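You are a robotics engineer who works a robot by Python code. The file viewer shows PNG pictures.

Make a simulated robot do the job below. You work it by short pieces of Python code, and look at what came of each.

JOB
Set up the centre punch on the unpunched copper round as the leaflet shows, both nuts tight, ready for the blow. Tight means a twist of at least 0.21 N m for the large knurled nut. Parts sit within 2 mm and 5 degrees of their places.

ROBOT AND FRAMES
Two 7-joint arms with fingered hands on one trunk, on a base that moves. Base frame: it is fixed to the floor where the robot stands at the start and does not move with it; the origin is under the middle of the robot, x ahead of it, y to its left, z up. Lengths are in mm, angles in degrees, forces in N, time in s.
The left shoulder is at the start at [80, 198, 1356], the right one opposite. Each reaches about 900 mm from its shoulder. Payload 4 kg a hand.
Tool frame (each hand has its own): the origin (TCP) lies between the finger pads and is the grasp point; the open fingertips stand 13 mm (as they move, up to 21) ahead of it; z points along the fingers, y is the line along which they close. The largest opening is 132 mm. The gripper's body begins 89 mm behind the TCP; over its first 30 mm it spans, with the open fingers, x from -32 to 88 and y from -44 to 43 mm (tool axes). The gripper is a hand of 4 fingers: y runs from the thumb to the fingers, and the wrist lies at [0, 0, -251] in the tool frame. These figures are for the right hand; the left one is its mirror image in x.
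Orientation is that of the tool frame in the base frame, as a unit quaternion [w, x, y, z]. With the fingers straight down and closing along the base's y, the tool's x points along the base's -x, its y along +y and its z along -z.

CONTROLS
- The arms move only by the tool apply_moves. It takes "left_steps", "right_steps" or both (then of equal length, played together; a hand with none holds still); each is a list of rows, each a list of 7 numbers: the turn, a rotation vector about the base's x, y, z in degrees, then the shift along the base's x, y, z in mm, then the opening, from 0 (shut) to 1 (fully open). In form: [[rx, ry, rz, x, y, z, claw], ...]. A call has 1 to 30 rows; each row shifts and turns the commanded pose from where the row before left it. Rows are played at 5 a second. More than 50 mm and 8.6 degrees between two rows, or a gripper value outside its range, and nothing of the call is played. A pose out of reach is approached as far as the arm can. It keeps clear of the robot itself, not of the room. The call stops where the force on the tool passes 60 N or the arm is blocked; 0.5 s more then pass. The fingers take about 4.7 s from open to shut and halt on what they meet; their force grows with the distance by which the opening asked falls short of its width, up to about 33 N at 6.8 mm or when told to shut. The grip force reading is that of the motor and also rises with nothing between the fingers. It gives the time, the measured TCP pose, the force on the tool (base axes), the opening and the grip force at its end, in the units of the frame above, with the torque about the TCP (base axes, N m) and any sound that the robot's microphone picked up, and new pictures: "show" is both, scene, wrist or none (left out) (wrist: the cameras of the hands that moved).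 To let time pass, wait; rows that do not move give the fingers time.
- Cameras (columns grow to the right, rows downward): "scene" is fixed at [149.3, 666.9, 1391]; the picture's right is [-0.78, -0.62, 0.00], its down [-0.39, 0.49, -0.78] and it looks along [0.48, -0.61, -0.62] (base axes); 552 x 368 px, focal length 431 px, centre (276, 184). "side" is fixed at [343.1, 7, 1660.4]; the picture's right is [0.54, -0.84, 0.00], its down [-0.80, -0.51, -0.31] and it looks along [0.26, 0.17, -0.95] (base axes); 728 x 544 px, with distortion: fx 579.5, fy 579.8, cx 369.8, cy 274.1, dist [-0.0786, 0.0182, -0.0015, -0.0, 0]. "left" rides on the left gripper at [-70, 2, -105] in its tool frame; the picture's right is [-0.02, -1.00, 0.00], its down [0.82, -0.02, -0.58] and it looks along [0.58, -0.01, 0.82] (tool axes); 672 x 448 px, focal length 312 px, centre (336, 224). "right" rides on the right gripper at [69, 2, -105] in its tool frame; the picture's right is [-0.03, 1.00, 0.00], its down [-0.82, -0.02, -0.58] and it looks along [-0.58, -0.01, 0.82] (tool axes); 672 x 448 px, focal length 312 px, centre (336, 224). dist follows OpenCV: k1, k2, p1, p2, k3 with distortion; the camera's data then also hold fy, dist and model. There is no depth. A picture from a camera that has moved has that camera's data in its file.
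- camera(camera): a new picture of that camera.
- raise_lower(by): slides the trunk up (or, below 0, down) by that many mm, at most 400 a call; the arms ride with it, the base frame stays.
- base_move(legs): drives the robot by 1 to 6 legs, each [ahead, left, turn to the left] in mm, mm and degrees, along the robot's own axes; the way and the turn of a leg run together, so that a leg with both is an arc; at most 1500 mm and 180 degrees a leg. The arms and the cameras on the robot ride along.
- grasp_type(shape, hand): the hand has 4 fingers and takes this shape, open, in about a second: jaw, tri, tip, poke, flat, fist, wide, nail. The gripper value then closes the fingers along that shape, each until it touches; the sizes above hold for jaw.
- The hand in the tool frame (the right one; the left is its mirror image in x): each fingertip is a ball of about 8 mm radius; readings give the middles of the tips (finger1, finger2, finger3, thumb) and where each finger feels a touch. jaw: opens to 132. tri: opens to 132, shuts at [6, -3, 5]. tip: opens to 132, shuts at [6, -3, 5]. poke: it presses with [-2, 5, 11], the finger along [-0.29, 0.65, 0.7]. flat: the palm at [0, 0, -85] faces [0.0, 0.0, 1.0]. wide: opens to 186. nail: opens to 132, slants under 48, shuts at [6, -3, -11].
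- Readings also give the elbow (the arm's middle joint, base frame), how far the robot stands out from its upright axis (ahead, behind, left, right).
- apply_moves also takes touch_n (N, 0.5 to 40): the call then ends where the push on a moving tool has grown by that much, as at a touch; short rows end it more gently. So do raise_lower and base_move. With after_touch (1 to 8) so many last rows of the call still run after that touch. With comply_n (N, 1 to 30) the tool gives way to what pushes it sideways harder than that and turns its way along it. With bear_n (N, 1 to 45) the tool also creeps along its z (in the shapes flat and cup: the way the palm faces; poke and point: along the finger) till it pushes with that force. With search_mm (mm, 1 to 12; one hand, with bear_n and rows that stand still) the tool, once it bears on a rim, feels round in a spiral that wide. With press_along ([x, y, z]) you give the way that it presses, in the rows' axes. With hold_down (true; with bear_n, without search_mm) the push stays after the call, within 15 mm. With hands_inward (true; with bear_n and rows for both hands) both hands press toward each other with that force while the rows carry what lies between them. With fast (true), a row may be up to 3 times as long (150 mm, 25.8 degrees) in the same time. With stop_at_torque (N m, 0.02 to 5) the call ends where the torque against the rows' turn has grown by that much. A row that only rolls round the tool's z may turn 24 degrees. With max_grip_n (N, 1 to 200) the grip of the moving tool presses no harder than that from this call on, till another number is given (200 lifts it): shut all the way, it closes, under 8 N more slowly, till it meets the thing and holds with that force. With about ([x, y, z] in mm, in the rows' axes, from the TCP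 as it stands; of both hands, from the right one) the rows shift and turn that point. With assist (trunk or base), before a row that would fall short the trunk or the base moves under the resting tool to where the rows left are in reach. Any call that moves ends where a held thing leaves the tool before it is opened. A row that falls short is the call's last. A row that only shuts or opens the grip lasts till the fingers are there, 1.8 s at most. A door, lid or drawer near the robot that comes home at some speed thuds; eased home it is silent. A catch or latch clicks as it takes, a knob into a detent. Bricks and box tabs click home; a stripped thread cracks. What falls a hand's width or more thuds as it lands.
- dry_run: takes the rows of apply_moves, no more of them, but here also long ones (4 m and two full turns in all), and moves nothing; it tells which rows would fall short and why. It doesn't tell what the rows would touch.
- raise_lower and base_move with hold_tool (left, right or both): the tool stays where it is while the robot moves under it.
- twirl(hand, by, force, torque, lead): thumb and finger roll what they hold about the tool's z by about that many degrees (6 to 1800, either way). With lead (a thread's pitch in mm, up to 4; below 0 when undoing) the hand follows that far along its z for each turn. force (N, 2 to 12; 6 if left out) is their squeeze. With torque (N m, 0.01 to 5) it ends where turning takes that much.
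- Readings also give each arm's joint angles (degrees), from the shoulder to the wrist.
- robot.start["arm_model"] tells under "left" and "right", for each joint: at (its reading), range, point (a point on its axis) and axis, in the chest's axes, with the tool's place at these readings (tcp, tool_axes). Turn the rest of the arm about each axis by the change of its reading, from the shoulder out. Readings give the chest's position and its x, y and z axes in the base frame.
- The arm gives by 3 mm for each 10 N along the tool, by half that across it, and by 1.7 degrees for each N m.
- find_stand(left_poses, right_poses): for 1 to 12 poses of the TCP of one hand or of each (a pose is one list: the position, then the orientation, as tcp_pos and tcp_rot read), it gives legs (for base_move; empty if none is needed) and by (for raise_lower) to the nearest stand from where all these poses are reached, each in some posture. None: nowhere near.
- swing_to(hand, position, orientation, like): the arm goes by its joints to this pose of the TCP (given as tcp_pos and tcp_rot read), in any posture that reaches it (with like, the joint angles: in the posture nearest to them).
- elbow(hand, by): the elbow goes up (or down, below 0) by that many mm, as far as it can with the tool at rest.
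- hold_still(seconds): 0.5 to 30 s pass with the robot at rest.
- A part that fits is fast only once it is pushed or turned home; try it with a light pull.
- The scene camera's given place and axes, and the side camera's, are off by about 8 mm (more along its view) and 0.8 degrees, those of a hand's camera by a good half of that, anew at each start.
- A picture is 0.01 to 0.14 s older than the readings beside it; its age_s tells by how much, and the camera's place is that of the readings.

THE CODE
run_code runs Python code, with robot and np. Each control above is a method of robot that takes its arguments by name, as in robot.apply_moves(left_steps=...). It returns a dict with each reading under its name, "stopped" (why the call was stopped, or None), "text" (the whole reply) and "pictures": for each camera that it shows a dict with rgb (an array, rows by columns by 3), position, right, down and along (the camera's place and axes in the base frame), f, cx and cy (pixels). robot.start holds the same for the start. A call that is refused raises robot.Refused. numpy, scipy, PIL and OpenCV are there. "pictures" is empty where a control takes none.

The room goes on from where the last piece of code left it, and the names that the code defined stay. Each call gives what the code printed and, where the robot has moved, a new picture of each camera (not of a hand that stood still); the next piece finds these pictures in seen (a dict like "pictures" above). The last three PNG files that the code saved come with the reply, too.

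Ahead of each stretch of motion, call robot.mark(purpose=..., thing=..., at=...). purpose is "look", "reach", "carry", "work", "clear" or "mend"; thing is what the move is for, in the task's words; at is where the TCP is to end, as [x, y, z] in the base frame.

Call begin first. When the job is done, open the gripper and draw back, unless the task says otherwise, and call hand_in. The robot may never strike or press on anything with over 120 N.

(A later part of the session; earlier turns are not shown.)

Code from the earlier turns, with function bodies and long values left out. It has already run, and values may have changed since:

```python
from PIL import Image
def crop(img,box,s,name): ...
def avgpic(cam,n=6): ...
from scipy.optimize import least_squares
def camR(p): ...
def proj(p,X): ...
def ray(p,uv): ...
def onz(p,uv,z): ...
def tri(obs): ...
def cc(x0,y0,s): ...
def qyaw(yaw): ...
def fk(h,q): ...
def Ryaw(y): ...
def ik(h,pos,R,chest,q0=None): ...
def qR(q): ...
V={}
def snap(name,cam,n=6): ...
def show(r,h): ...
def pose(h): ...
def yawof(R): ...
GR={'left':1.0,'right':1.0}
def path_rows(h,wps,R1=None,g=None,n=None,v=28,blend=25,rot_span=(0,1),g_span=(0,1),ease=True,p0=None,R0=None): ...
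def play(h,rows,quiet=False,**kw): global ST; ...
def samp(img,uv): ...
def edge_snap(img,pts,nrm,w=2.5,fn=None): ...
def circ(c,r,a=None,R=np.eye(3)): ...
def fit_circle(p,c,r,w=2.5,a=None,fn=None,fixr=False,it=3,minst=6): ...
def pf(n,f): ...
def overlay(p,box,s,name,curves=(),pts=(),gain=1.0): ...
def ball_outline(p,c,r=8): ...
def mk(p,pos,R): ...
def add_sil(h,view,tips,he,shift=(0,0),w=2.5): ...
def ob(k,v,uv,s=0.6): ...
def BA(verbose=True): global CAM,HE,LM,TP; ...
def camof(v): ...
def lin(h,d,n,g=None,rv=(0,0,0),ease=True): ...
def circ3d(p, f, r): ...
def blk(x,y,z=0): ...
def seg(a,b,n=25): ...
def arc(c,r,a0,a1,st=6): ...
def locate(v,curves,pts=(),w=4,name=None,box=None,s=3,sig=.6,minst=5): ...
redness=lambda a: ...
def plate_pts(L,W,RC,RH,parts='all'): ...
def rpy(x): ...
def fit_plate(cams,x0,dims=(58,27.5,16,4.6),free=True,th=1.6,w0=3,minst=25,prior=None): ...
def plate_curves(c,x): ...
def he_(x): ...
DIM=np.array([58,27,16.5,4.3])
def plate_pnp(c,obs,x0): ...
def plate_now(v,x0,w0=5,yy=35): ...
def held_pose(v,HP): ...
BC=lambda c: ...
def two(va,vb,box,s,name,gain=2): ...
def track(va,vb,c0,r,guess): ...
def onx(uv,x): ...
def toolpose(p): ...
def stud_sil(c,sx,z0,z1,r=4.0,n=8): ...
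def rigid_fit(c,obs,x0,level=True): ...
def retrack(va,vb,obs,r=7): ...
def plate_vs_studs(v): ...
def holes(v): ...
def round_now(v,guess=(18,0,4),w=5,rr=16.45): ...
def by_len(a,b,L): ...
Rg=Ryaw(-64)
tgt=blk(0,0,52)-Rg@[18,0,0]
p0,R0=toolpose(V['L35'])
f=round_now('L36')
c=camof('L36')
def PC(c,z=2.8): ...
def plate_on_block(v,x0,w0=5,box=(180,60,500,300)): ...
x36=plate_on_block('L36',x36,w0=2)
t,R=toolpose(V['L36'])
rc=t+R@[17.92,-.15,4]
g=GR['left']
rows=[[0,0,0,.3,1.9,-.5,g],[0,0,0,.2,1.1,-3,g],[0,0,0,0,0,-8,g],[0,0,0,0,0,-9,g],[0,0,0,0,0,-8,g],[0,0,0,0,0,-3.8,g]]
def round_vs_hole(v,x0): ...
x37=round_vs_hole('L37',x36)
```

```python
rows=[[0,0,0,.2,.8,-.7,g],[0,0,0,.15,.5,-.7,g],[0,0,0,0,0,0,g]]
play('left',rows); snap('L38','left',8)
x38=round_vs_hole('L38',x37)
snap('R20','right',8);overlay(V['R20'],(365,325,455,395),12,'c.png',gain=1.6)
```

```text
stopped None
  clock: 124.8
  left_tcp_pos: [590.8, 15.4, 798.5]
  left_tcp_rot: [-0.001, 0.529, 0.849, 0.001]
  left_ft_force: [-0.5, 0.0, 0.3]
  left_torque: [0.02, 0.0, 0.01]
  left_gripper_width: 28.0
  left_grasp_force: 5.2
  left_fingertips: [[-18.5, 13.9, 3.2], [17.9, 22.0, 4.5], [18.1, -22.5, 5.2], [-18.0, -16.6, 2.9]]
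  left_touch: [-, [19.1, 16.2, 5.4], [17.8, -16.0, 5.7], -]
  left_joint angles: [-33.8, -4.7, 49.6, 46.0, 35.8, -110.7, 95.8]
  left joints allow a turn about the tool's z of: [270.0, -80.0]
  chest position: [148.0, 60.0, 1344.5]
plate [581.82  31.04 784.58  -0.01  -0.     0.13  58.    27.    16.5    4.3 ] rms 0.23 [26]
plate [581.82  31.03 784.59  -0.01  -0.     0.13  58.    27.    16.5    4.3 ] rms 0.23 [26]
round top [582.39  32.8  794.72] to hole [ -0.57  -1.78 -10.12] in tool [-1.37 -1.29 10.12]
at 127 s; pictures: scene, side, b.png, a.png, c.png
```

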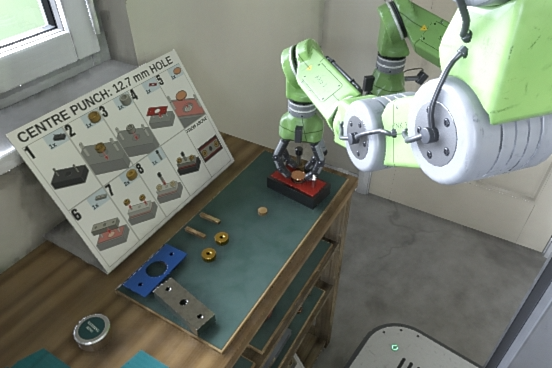

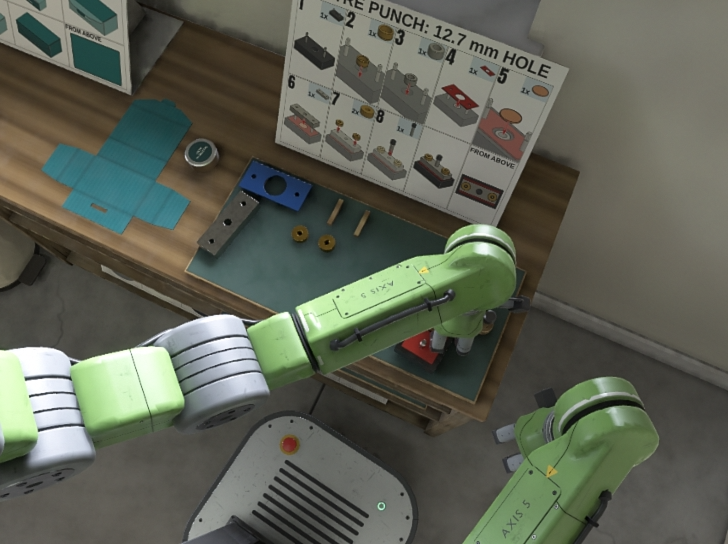

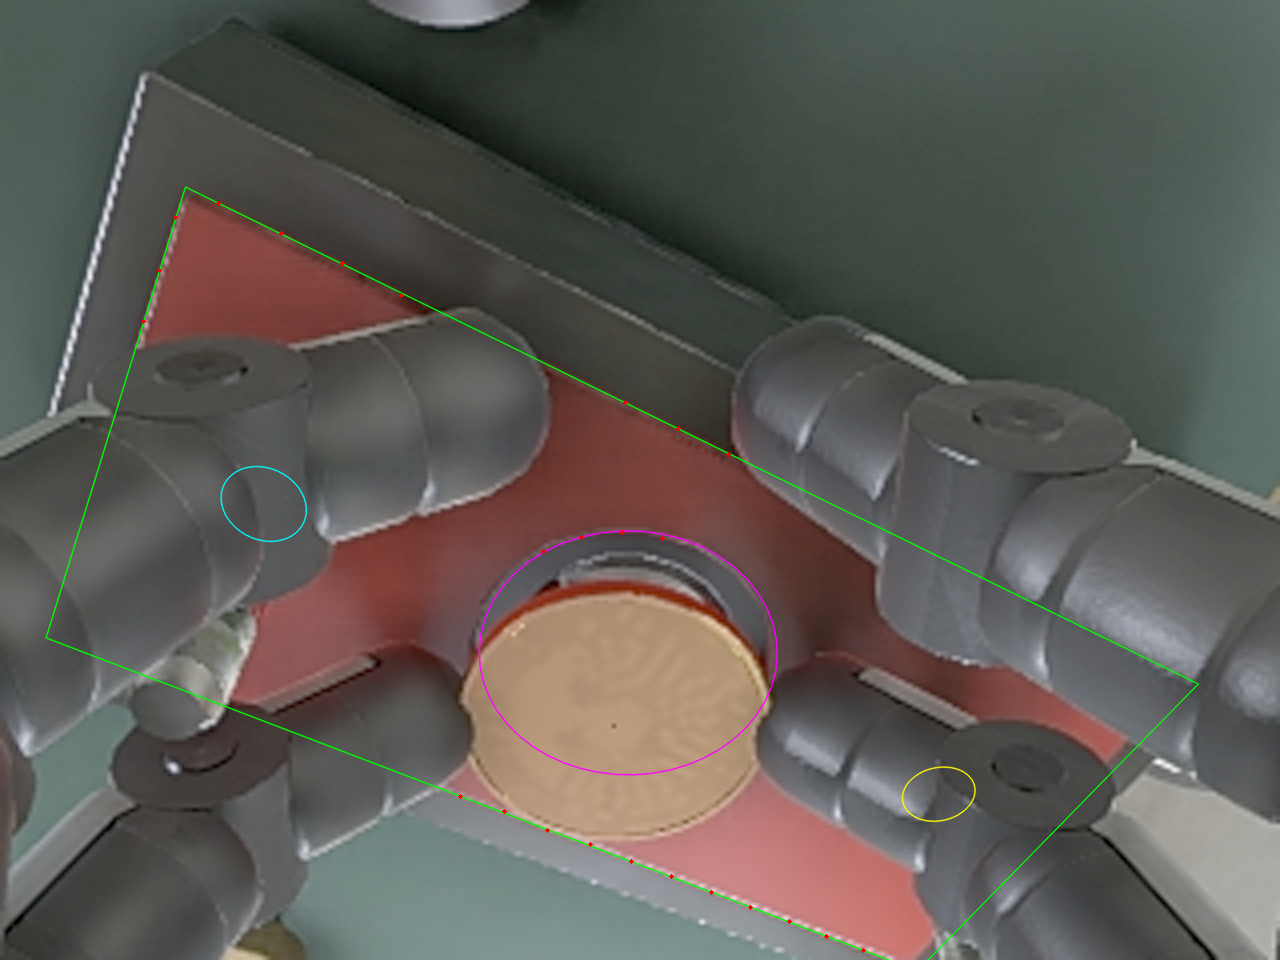

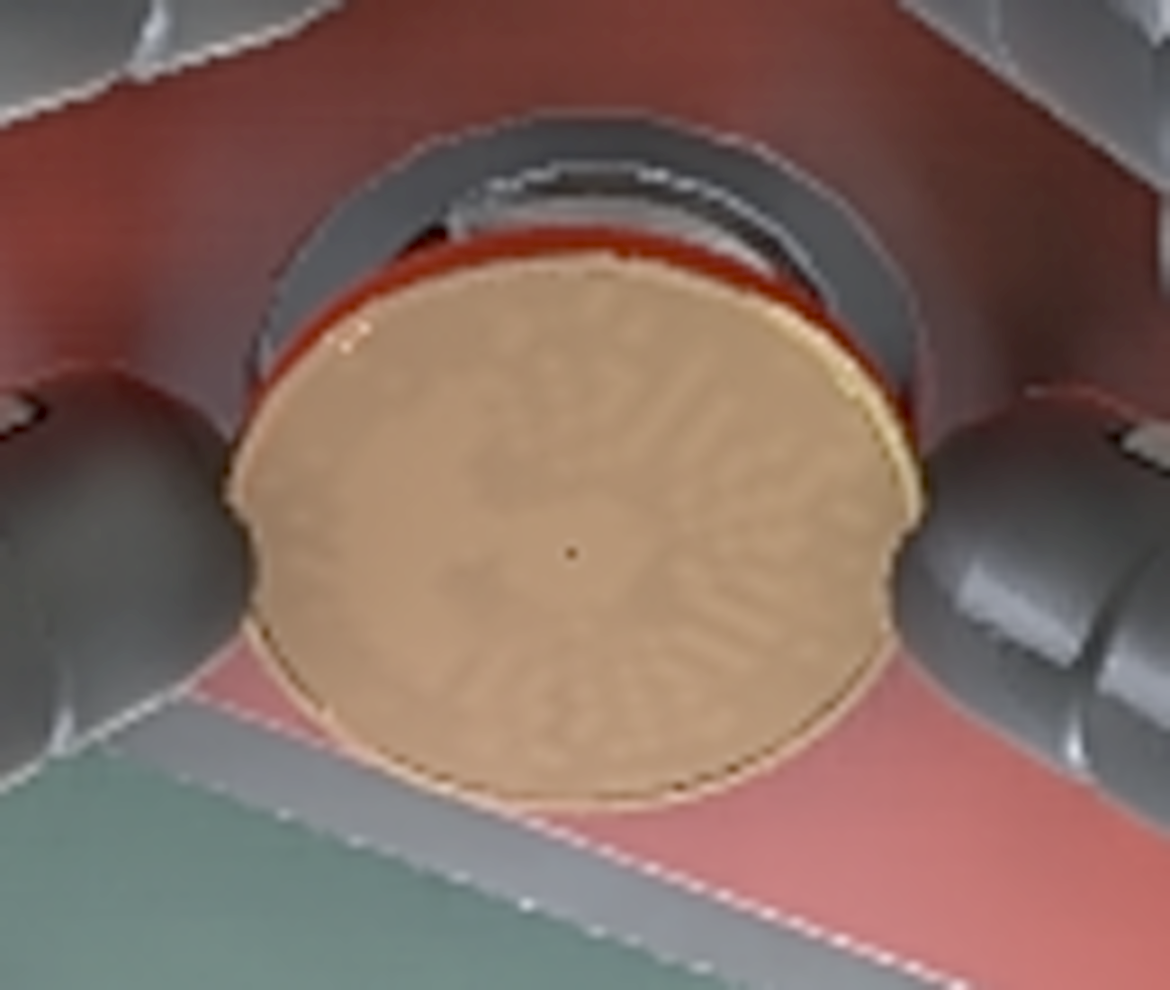

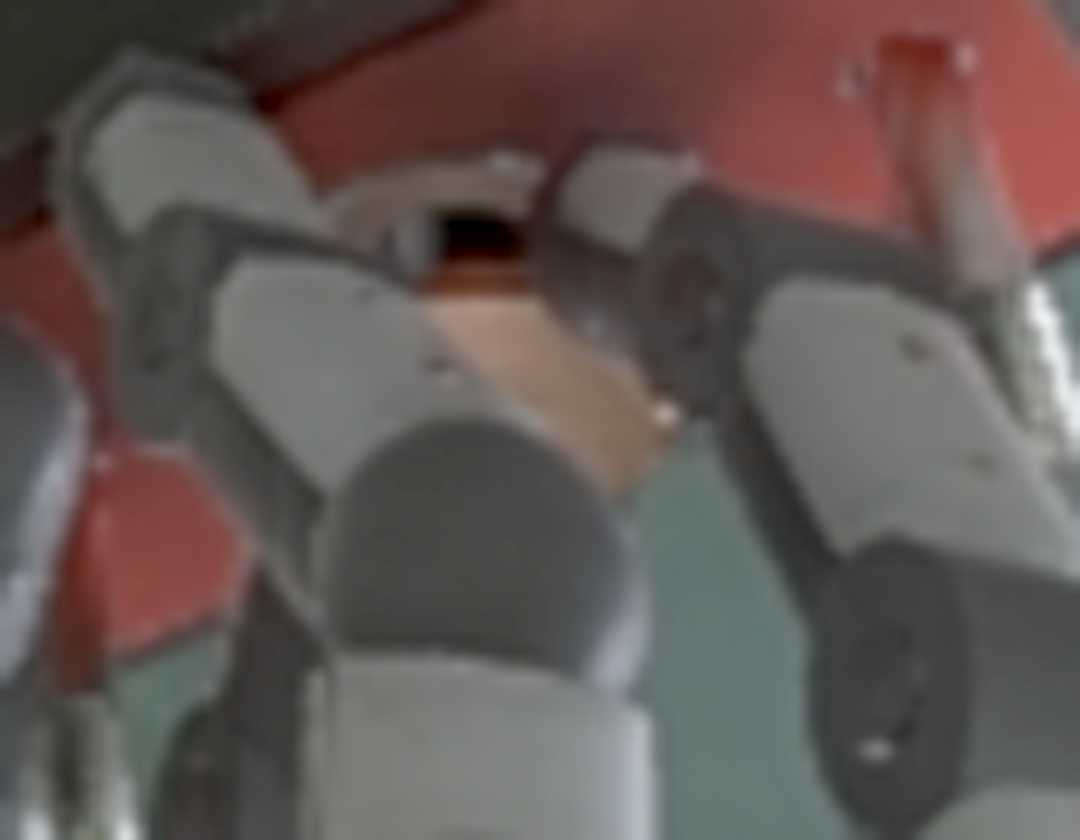

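```python
def ridge_snap(img,pts,nrm,w=2.0):
    G=img.astype(float); ts=np.arange(-w,w+.01,.1); out=[];st=[]
    for p,n in zip(pts,nrm):
        tg=np.array([-n[1],n[0]]); f=lambda o:np.mean([samp(img,p+tg*k+np.outer(ts+o,n))[:,:2].mean(1) for k in(-1,0,1)],0)
        g=f(0)-np.maximum(f(1.5),f(-1.5)); i=int(np.argmax(g)); out.append(p+ts[i]*n); st.append(g[i] if 0<i<len(ts)-1 else 0)
    return np.array(out),np.array(st)
def fit_ridges(v,curves,x0,w=3,name='b.png',box=(180,60,500,320),s=4,minst=4,lev=.12):
    c=camof(v); P=np.concatenate([q[0] for q in curves]); T=np.concatenate([q[1] for q in curves]); x=np.array(x0[:6],float)
    W=lambda x:P@rpy(x[3:]).T+x[:3]
    for it in range(3):
        uv=proj(c,W(x)); tg=proj(c,W(x)+.3*T@rpy(x[3:]).T)-uv; n=np.stack([tg[:,1],-tg[:,0]],1); n/=np.linalg.norm(n,axis=1)[:,None]
        e,st=ridge_snap(c['rgb'],uv,n,w if it==0 else 1.3); ok=st>minst
        sol=least_squares(lambda x:np.r_[np.sum((proj(c,W(x))-e)*n,1)[ok]/.4,x[3:5]/lev],x,loss='cauchy'); x=sol.x
    print(v,'fit',x,'n',ok.sum(),'med px %.2f'%(.4*np.median(np.abs(sol.fun))))
    if name: overlay(c,box,s,name,[np.r_[proj(c,q[0]@rpy(x[3:]).T+x[:3]),proj(c,q[0]@rpy(x[3:]).T+x[:3])[::-1]] for q in curves],e[ok],gain=1.6)
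    return x
PR=[arc([0,0,0],16.65,-64-72,-64+72,4),seg([5,26.8,0],[-50,26.8,0],25),seg([57.8,-25,0],[57.8,-13,0],10),seg([64.8,-33,-2.8],[64.8,-8,-2.8],12),seg([60,-34.8,-2.8],[5,-34.8,-2.8],20),seg([5,34.8,-2.8],[-45,34.8,-2.8],20)]
def rvh(v,x0):
    x=fit_ridges(v,PR,x0); t,R=toolpose(V[v]); rc=t+R@[17.9,-.1,4]; print('to hole',x[:3]-rc,'in tool',R.T@(x[:3]-rc)); return x
x37=rvh('L37',x37); x38=rvh('L38',x38)
```

```text
L37 fit [582.04  32.03 782.97   0.01   0.9    1.01] n 105 med px 0.19
to hole [  0.01   1.54 -13.27] in tool [ 1.35  0.68 13.27]
L38 fit [581.7   32.32 782.82   0.06   0.85   0.97] n 104 med px 0.18
to hole [ -0.74  -0.49 -11.89] in tool [-0.15 -0.88 11.89]
at 127 s; pictures: b.png
```

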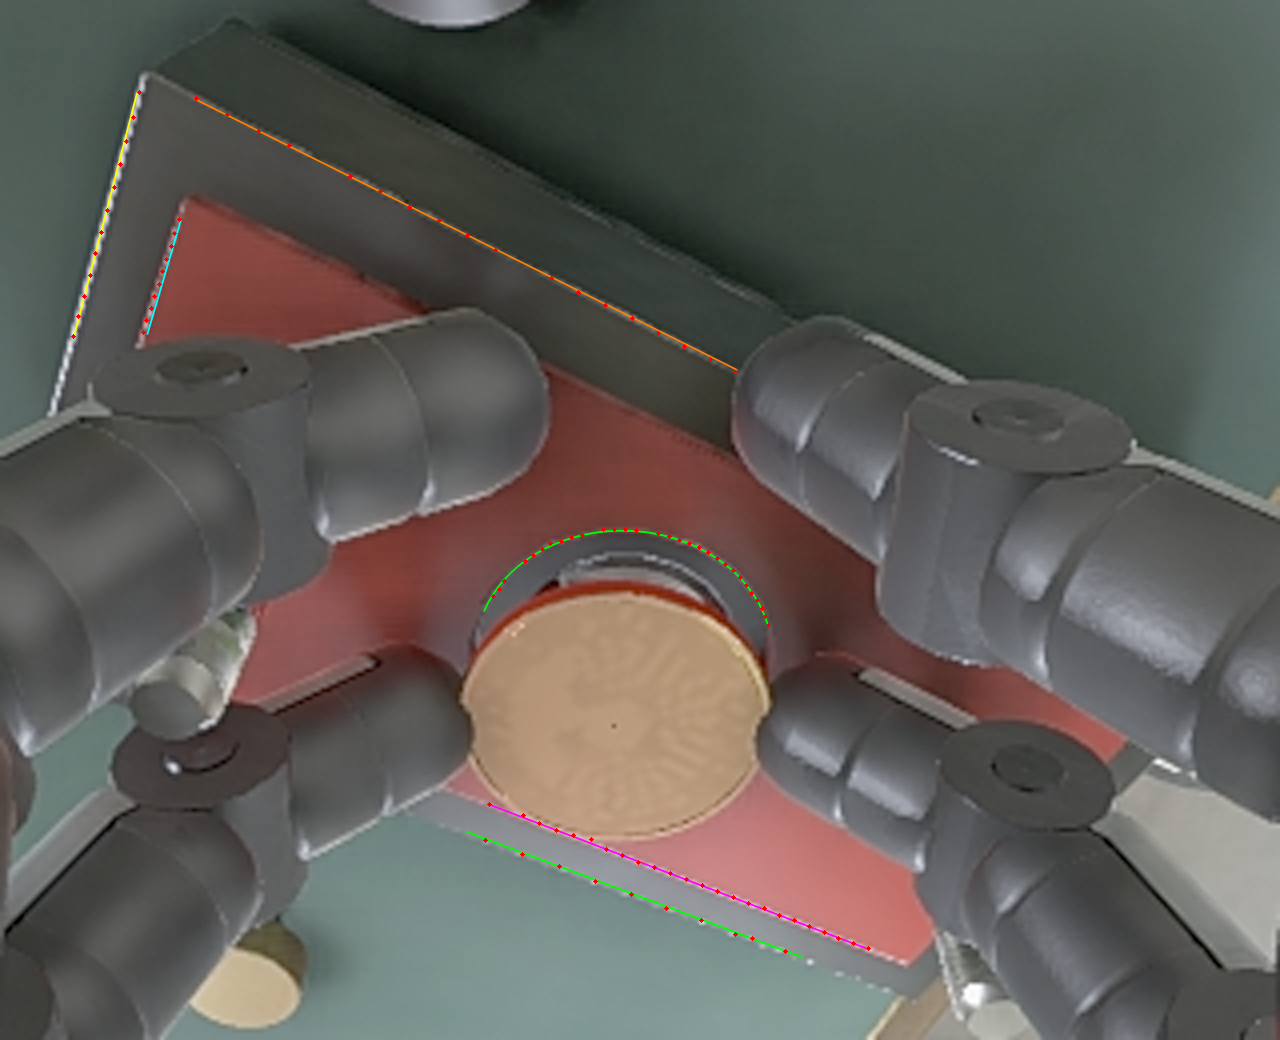

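```python
import inspect
x38=rvh('L38',x38)
Image.fromarray(V['L38']['rgb']).save('a.png')
```

```text
L38 fit [581.7   32.31 782.84   0.05   0.88   0.99] n 104 med px 0.20
to hole [ -0.74  -0.5  -11.88] in tool [-0.15 -0.88 11.88]
at 127 s; pictures: b.png, a.png
```

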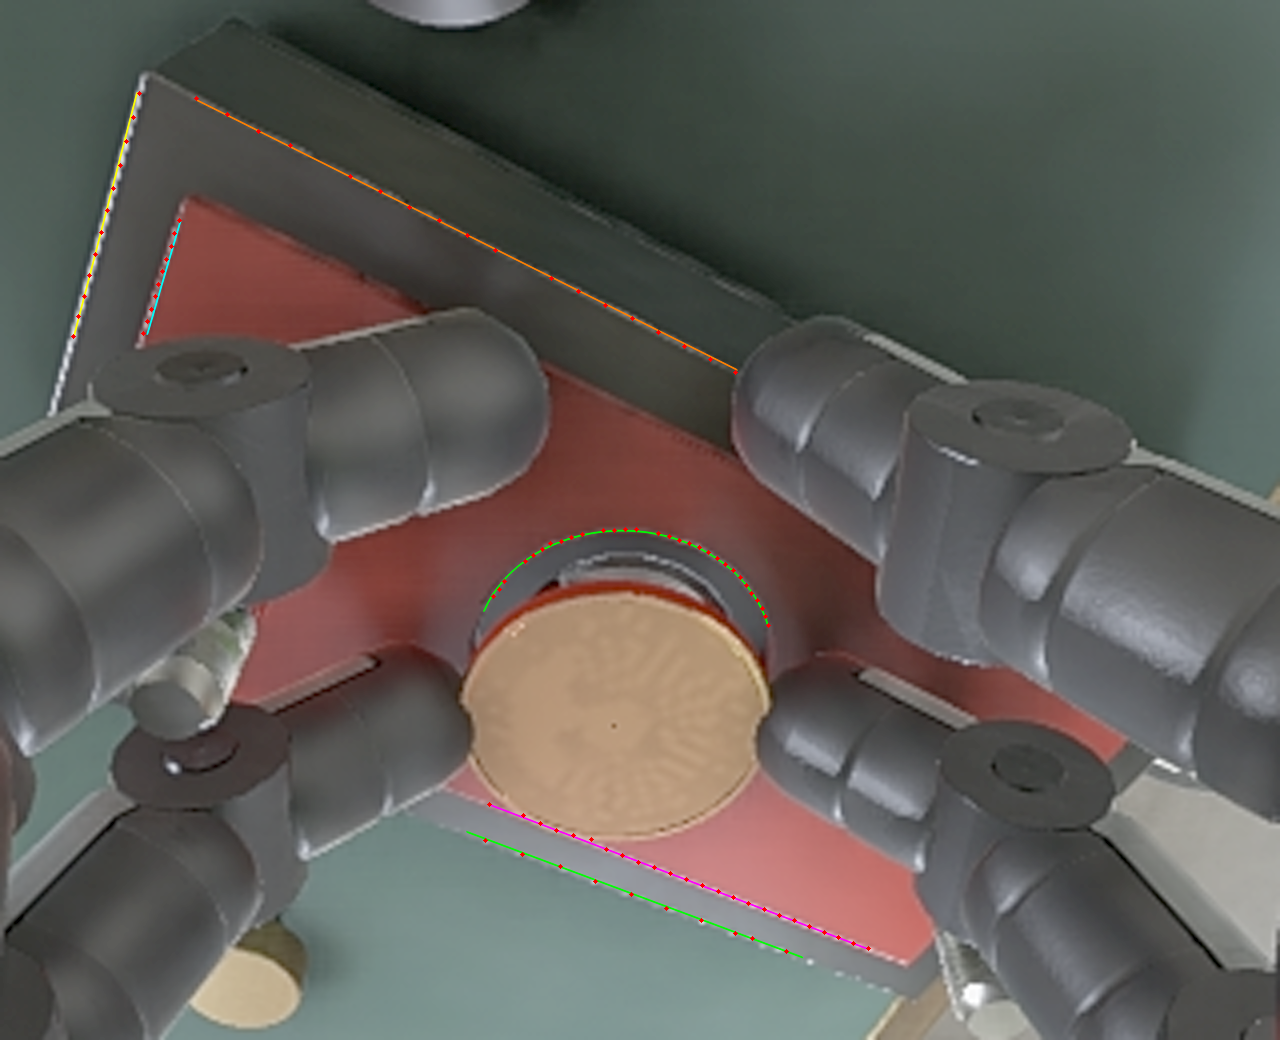

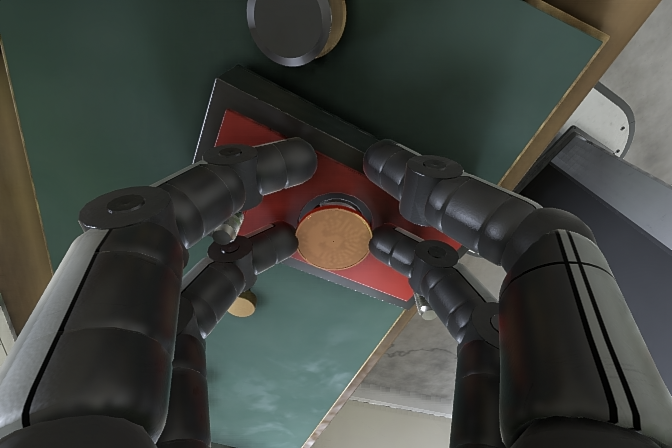

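```python
robot.mark(purpose='carry',thing='copper round',at=[590.2,15.0,797.7])
play('left',lin('left',(-0.45,-0.3,-0.8),2))
snap('L39','left',8); x39=rvh('L39',x38)
```

```text
stopped None
  clock: 127.9
  left_tcp_pos: [590.8, 15.5, 798.6]
  left_tcp_rot: [-0.001, 0.529, 0.849, 0.001]
  left_ft_force: [0.3, 0.3, 0.1]
  left_torque: [-0.04, 0.0, 0.03]
  left_gripper_width: 28.0
  left_grasp_force: 4.8
  left_fingertips: [[-18.5, 13.9, 3.2], [17.9, 22.0, 4.5], [18.1, -22.5, 5.2], [-18.0, -16.6, 2.9]]
  left_touch: [-, [18.9, 16.2, 4.8], [18.1, -17.0, 4.8], -]
  left_joint angles: [-33.8, -4.7, 49.6, 46.0, 35.8, -110.7, 95.8]
  left joints allow a turn about the tool's z of: [270.0, -80.0]
  chest position: [147.9, 59.9, 1344.5]
L39 fit [581.75  32.4  782.8    0.04   0.92   0.97] n 106 med px 0.19
to hole [ -0.69  -0.46 -11.92] in tool [-0.14 -0.82 11.92]
at 128 s; pictures: scene, side, b.png
```

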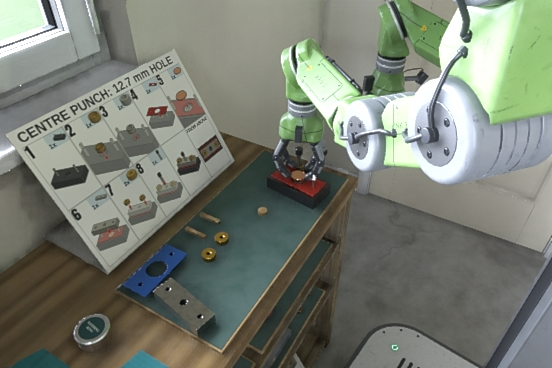

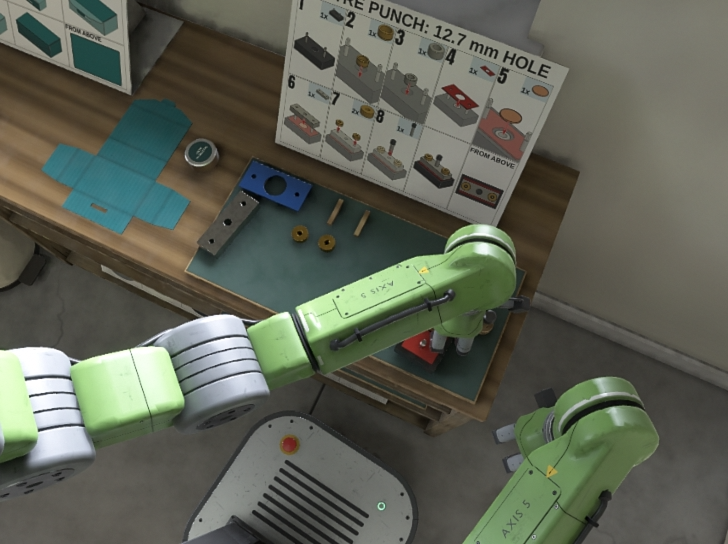

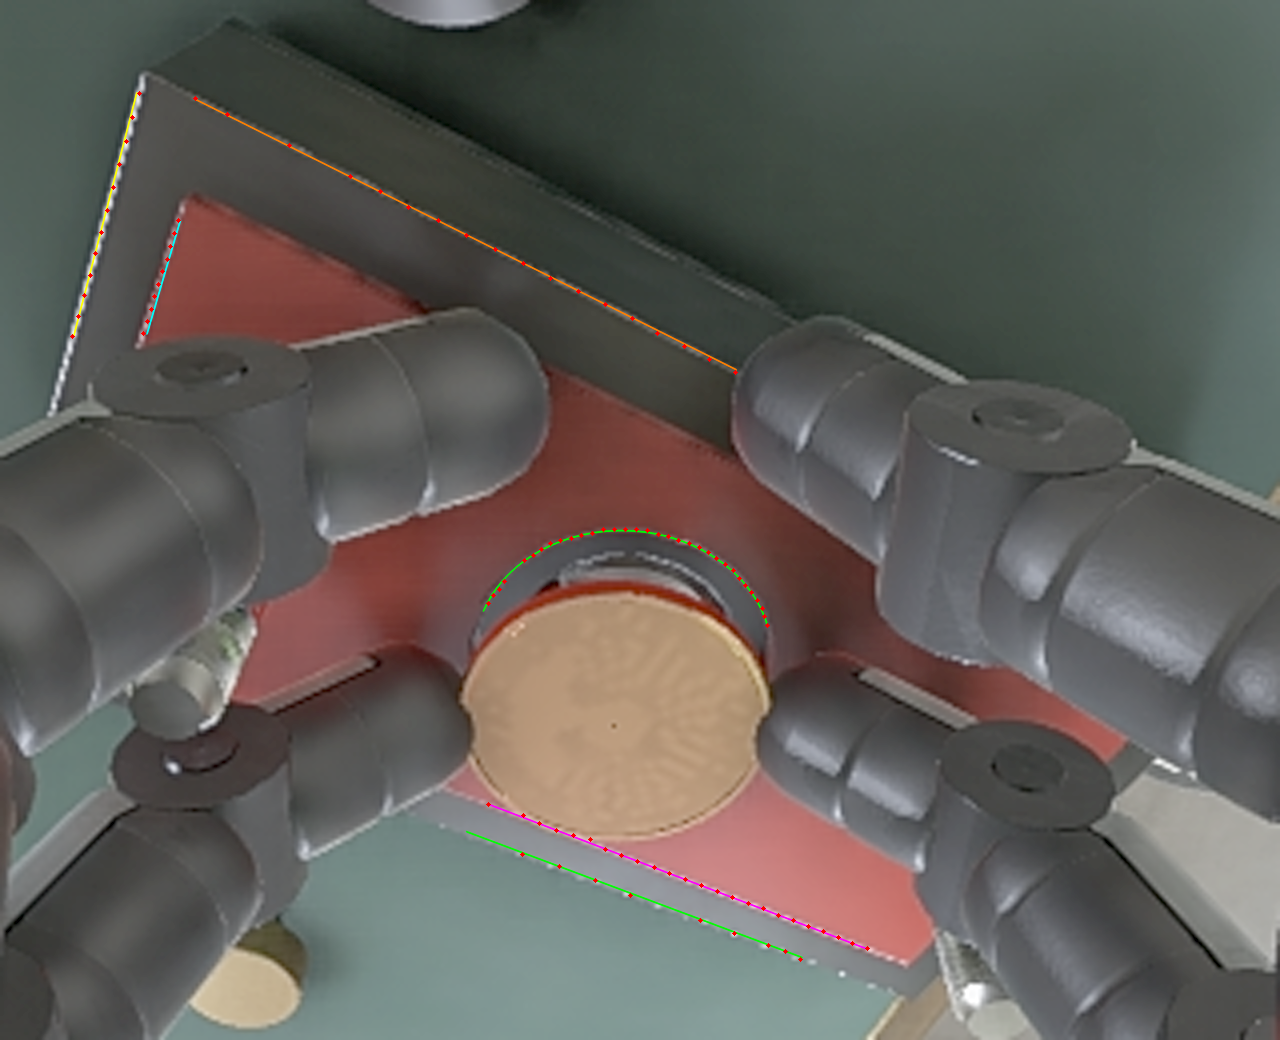

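```python
play('left',lin('left',(-0.6,-0.4,-0.8),2))
snap('L39','left',8); x39=rvh('L39',x38)
```

```text
stopped None
  clock: 130.7
  left_tcp_pos: [589.8, 14.8, 798.2]
  left_tcp_rot: [-0.001, 0.529, 0.849, 0.001]
  left_ft_force: [0.8, 0.5, -0.3]
  left_torque: [-0.04, -0.01, 0.03]
  left_gripper_width: 28.0
  left_grasp_force: 5.1
  left_fingertips: [[-18.5, 13.9, 3.2], [17.9, 22.0, 4.5], [18.1, -22.5, 5.2], [-18.0, -16.6, 2.9]]
  left_touch: [-, [18.4, 16.2, 5.0], [17.8, -16.8, 4.2], -]
  left_joint angles: [-33.9, -4.8, 49.5, 46.0, 35.8, -110.6, 95.8]
  left joints allow a turn about the tool's z of: [270.0, -80.0]
  chest position: [147.9, 59.9, 1344.5]
L39 fit [582.19  32.61 783.29   0.04   0.34   0.64] n 95 med px 0.15
to hole [  0.11   0.33 -11.24] in tool [ 0.23  0.24 11.24]
at 131 s; pictures: scene, side, b.png
```

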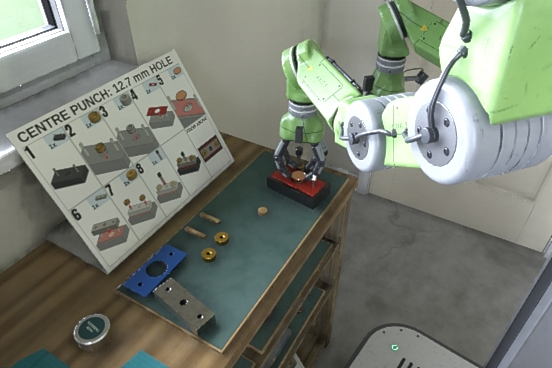

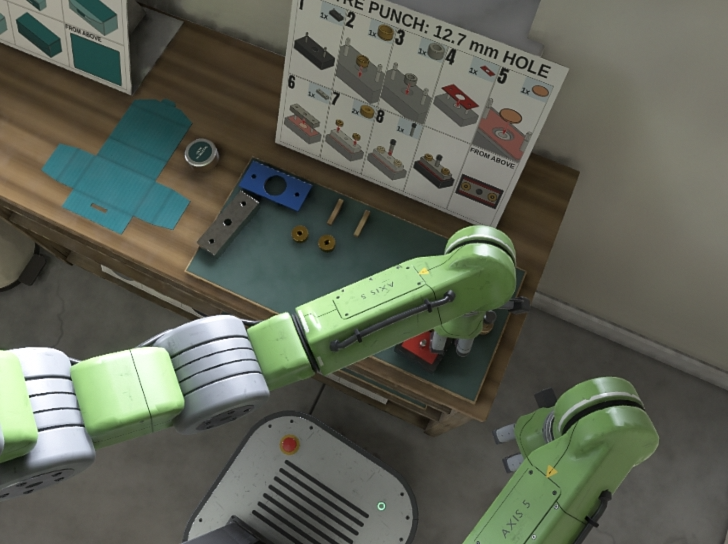

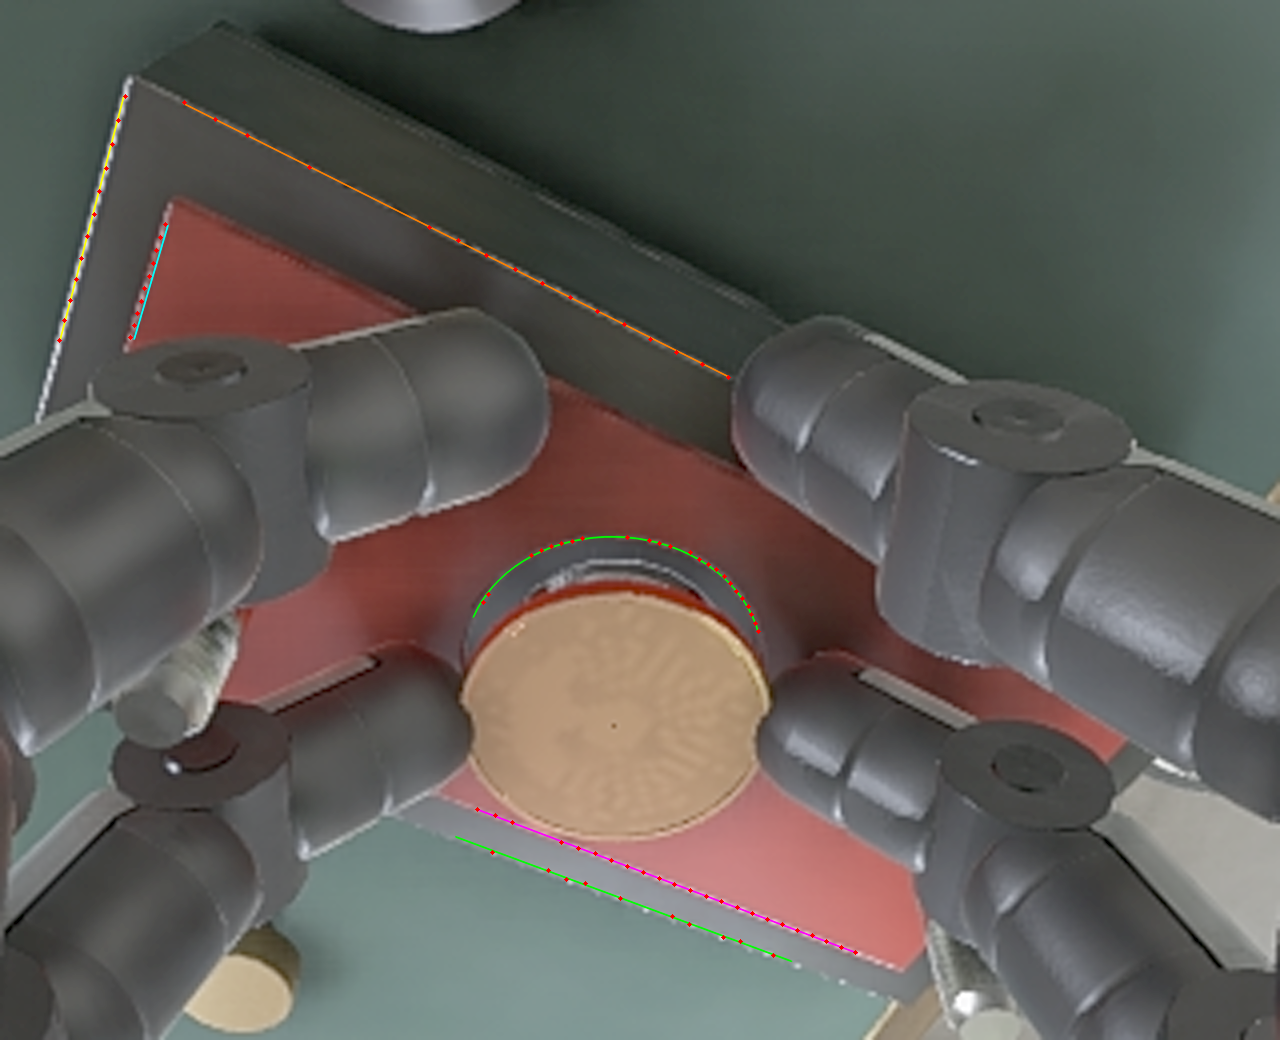

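```python
robot.mark(purpose='clear',thing='copper round',at=[589.8,14.8,798.2])
play('left',[[0,0,0,0,0,0,g/132] for g in (25,29,33,38,38)])
snap('L40','left',8)
c=camof('L40'); crop(c['rgb'],(250,160,420,300),7,'b.png')
snap('R21','right',8); crop(V['R21']['rgb'],(280,290,480,448),6,'c.png')
```

```text
stopped None
  clock: 132.7
  left_tcp_pos: [589.7, 14.7, 798.7]
  left_tcp_rot: [-0.001, 0.529, 0.849, 0.001]
  left_ft_force: [0.0, 0.2, 2.0]
  left_mean force: [0.12, 0.0, 1.14]
  left_torque: [0.03, 0.01, -0.02]
  left_gripper_width: 38.7
  left_grasp_force: 0.0
  left_fingertips: [[-18.2, 27.0, 4.8], [18.2, 27.9, 5.1], [18.0, -28.4, 4.8], [-18.2, -27.1, 4.6]]
  left_touch: [-, [17.9, 27.9, 15.4], [17.4, -27.7, 15.0], -]
  left_joint angles: [-33.9, -4.7, 49.5, 46.0, 35.8, -110.6, 95.9]
  left joints allow a turn about the tool's z of: [270.0, -80.0]
  chest position: [147.7, 59.9, 1344.5]
at 133 s; pictures: scene, left, side, b.png, c.png
```

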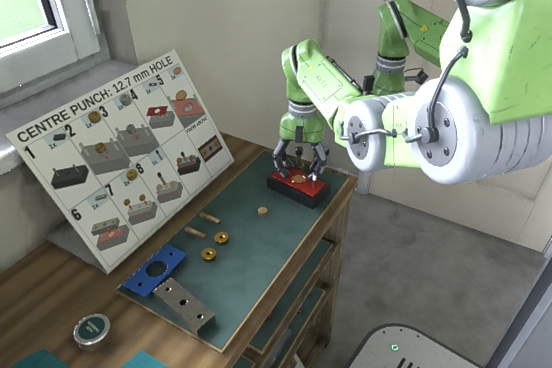

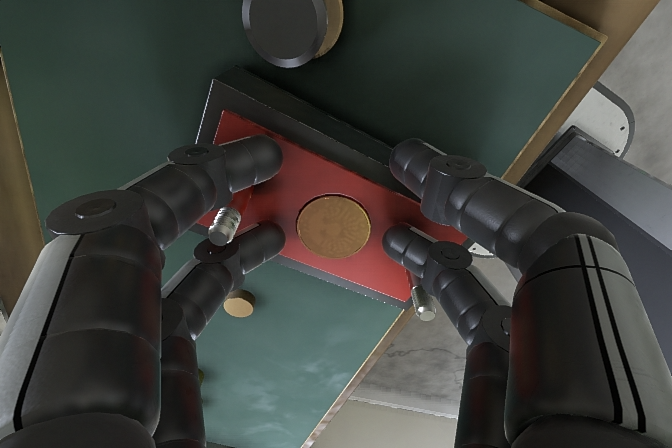

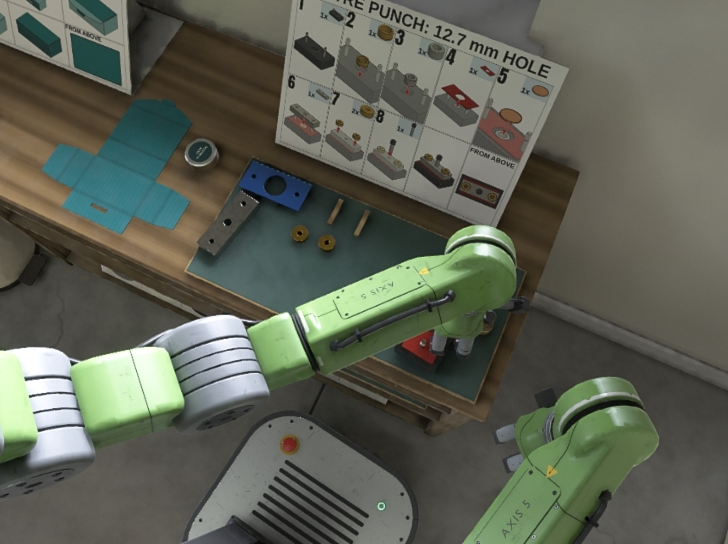

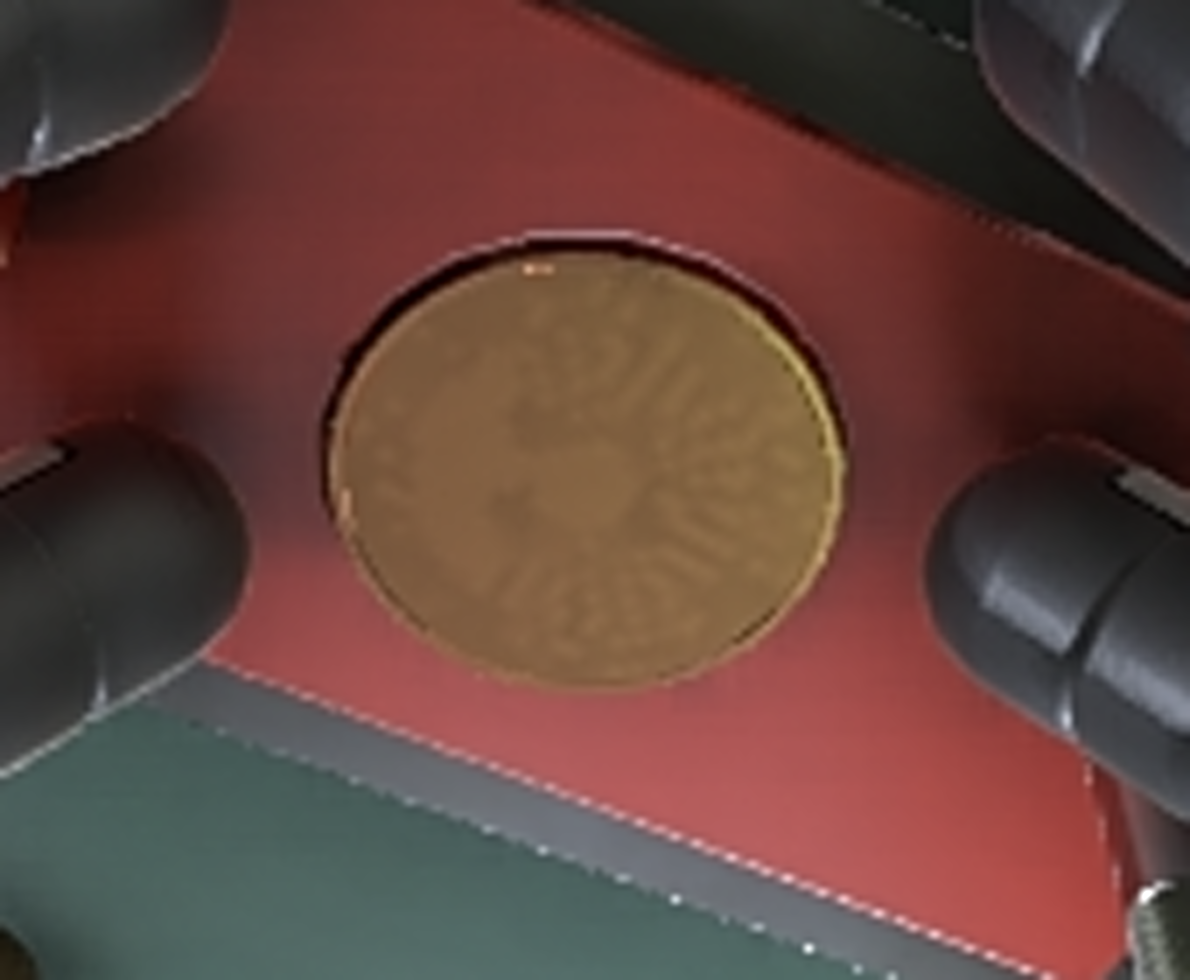

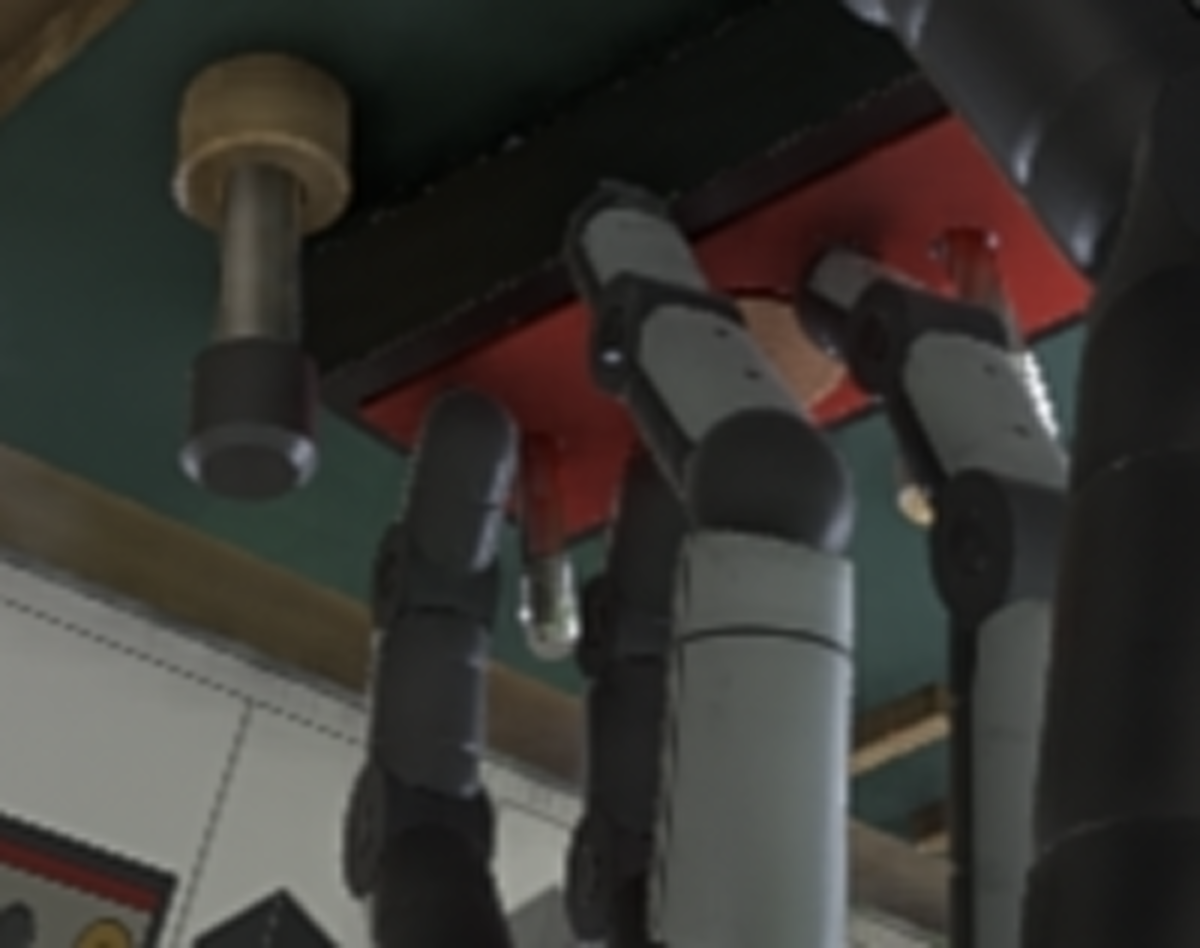

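```python
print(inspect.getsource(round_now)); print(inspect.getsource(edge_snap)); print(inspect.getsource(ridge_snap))
x40=fit_ridges('L40',PR,x39,name=None)
c=camof('L40')
f=fit_circle(c,x40[:3]+[0,0,.5],16.3,w=2,fn=lambda im:im[...,1].astype(float)-im[...,2]); pf('round',f)
print('3d',circ3d(c,f,16.3)-x40[:3])
overlay(c,(280,180,390,275),11,'b.png',[proj(c,circ(x40[:3],16.5)),proj(c,circ(f['c'],f['r']))],f['e'],gain=1.3)
c9=camof('L39'); t,R=toolpose(V['L39'])
f9=fit_circle(c9,t+R@[17.9,-.1,4],16.3,w=2,fn=lambda im:im[...,1].astype(float)-im[...,2]); pf('round held',f9)
```

```text
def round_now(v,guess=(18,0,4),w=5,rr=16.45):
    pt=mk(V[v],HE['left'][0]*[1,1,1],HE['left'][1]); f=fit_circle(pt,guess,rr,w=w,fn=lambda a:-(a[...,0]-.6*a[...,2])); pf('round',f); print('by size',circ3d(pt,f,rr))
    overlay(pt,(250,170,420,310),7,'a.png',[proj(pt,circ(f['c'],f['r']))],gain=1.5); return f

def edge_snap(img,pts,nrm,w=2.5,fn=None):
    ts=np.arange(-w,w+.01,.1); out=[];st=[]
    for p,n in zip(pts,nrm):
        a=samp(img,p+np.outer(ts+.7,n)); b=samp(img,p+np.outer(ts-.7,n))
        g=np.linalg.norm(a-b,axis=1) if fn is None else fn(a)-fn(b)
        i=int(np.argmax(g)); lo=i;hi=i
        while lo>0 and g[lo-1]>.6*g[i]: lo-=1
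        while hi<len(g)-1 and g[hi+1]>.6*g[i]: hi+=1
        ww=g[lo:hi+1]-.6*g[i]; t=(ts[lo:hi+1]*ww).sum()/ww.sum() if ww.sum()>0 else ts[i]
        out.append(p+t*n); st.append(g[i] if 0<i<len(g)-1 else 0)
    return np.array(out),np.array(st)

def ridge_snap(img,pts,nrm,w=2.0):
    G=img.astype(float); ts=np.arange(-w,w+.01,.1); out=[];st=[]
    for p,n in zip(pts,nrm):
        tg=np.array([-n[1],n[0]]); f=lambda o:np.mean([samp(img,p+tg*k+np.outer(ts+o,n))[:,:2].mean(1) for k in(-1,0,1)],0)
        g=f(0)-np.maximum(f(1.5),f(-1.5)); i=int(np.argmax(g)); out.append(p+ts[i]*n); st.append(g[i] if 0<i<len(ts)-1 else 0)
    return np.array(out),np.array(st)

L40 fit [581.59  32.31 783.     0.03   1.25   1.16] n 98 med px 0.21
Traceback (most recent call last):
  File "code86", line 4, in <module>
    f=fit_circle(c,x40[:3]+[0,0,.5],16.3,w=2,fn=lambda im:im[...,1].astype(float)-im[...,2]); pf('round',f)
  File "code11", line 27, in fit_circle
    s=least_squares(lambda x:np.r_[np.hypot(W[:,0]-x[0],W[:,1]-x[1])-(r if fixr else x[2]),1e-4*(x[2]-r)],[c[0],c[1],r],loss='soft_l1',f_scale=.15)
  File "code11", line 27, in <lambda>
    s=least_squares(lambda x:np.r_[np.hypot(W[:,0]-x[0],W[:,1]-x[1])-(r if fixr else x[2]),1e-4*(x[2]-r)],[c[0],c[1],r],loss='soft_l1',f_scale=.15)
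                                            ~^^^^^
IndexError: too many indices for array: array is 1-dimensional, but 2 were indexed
at 133 s; pictures: none, as the robot has not moved
```

```python
fn=lambda im:-(im[...,1].astype(float)-.7*im[...,2])
f=fit_circle(c,x40[:3]+[0,0,.5],16.3,w=2,fn=fn,minst=3); pf('round',f)
print('3d',circ3d(c,f,16.3)-x40[:3])
overlay(c,(280,180,390,275),11,'b.png',[proj(c,circ(x40[:3],16.5)),proj(c,circ(f['c'],f['r']))],f['e'],gain=1.3)
c9=camof('L39'); t,R=toolpose(V['L39'])
f9=fit_circle(c9,t+R@[17.9,-.1,4],16.3,w=2,fn=fn,minst=3); pf('round held',f9)
cr=camof('R21'); crop(cr['rgb'],(380,320,440,370),18,'c.png')
```

```text
round [580.9   33.46 783.5 ] r 16.68 rms 0.21 n 38 [333.62 228.67]
3d [ 0.14 -0.51  3.08]
round held [582.05  32.26 794.53] r 16.45 rms 0.10 n 41 [333.79 241.7 ]
at 133 s; pictures: b.png, c.png
```

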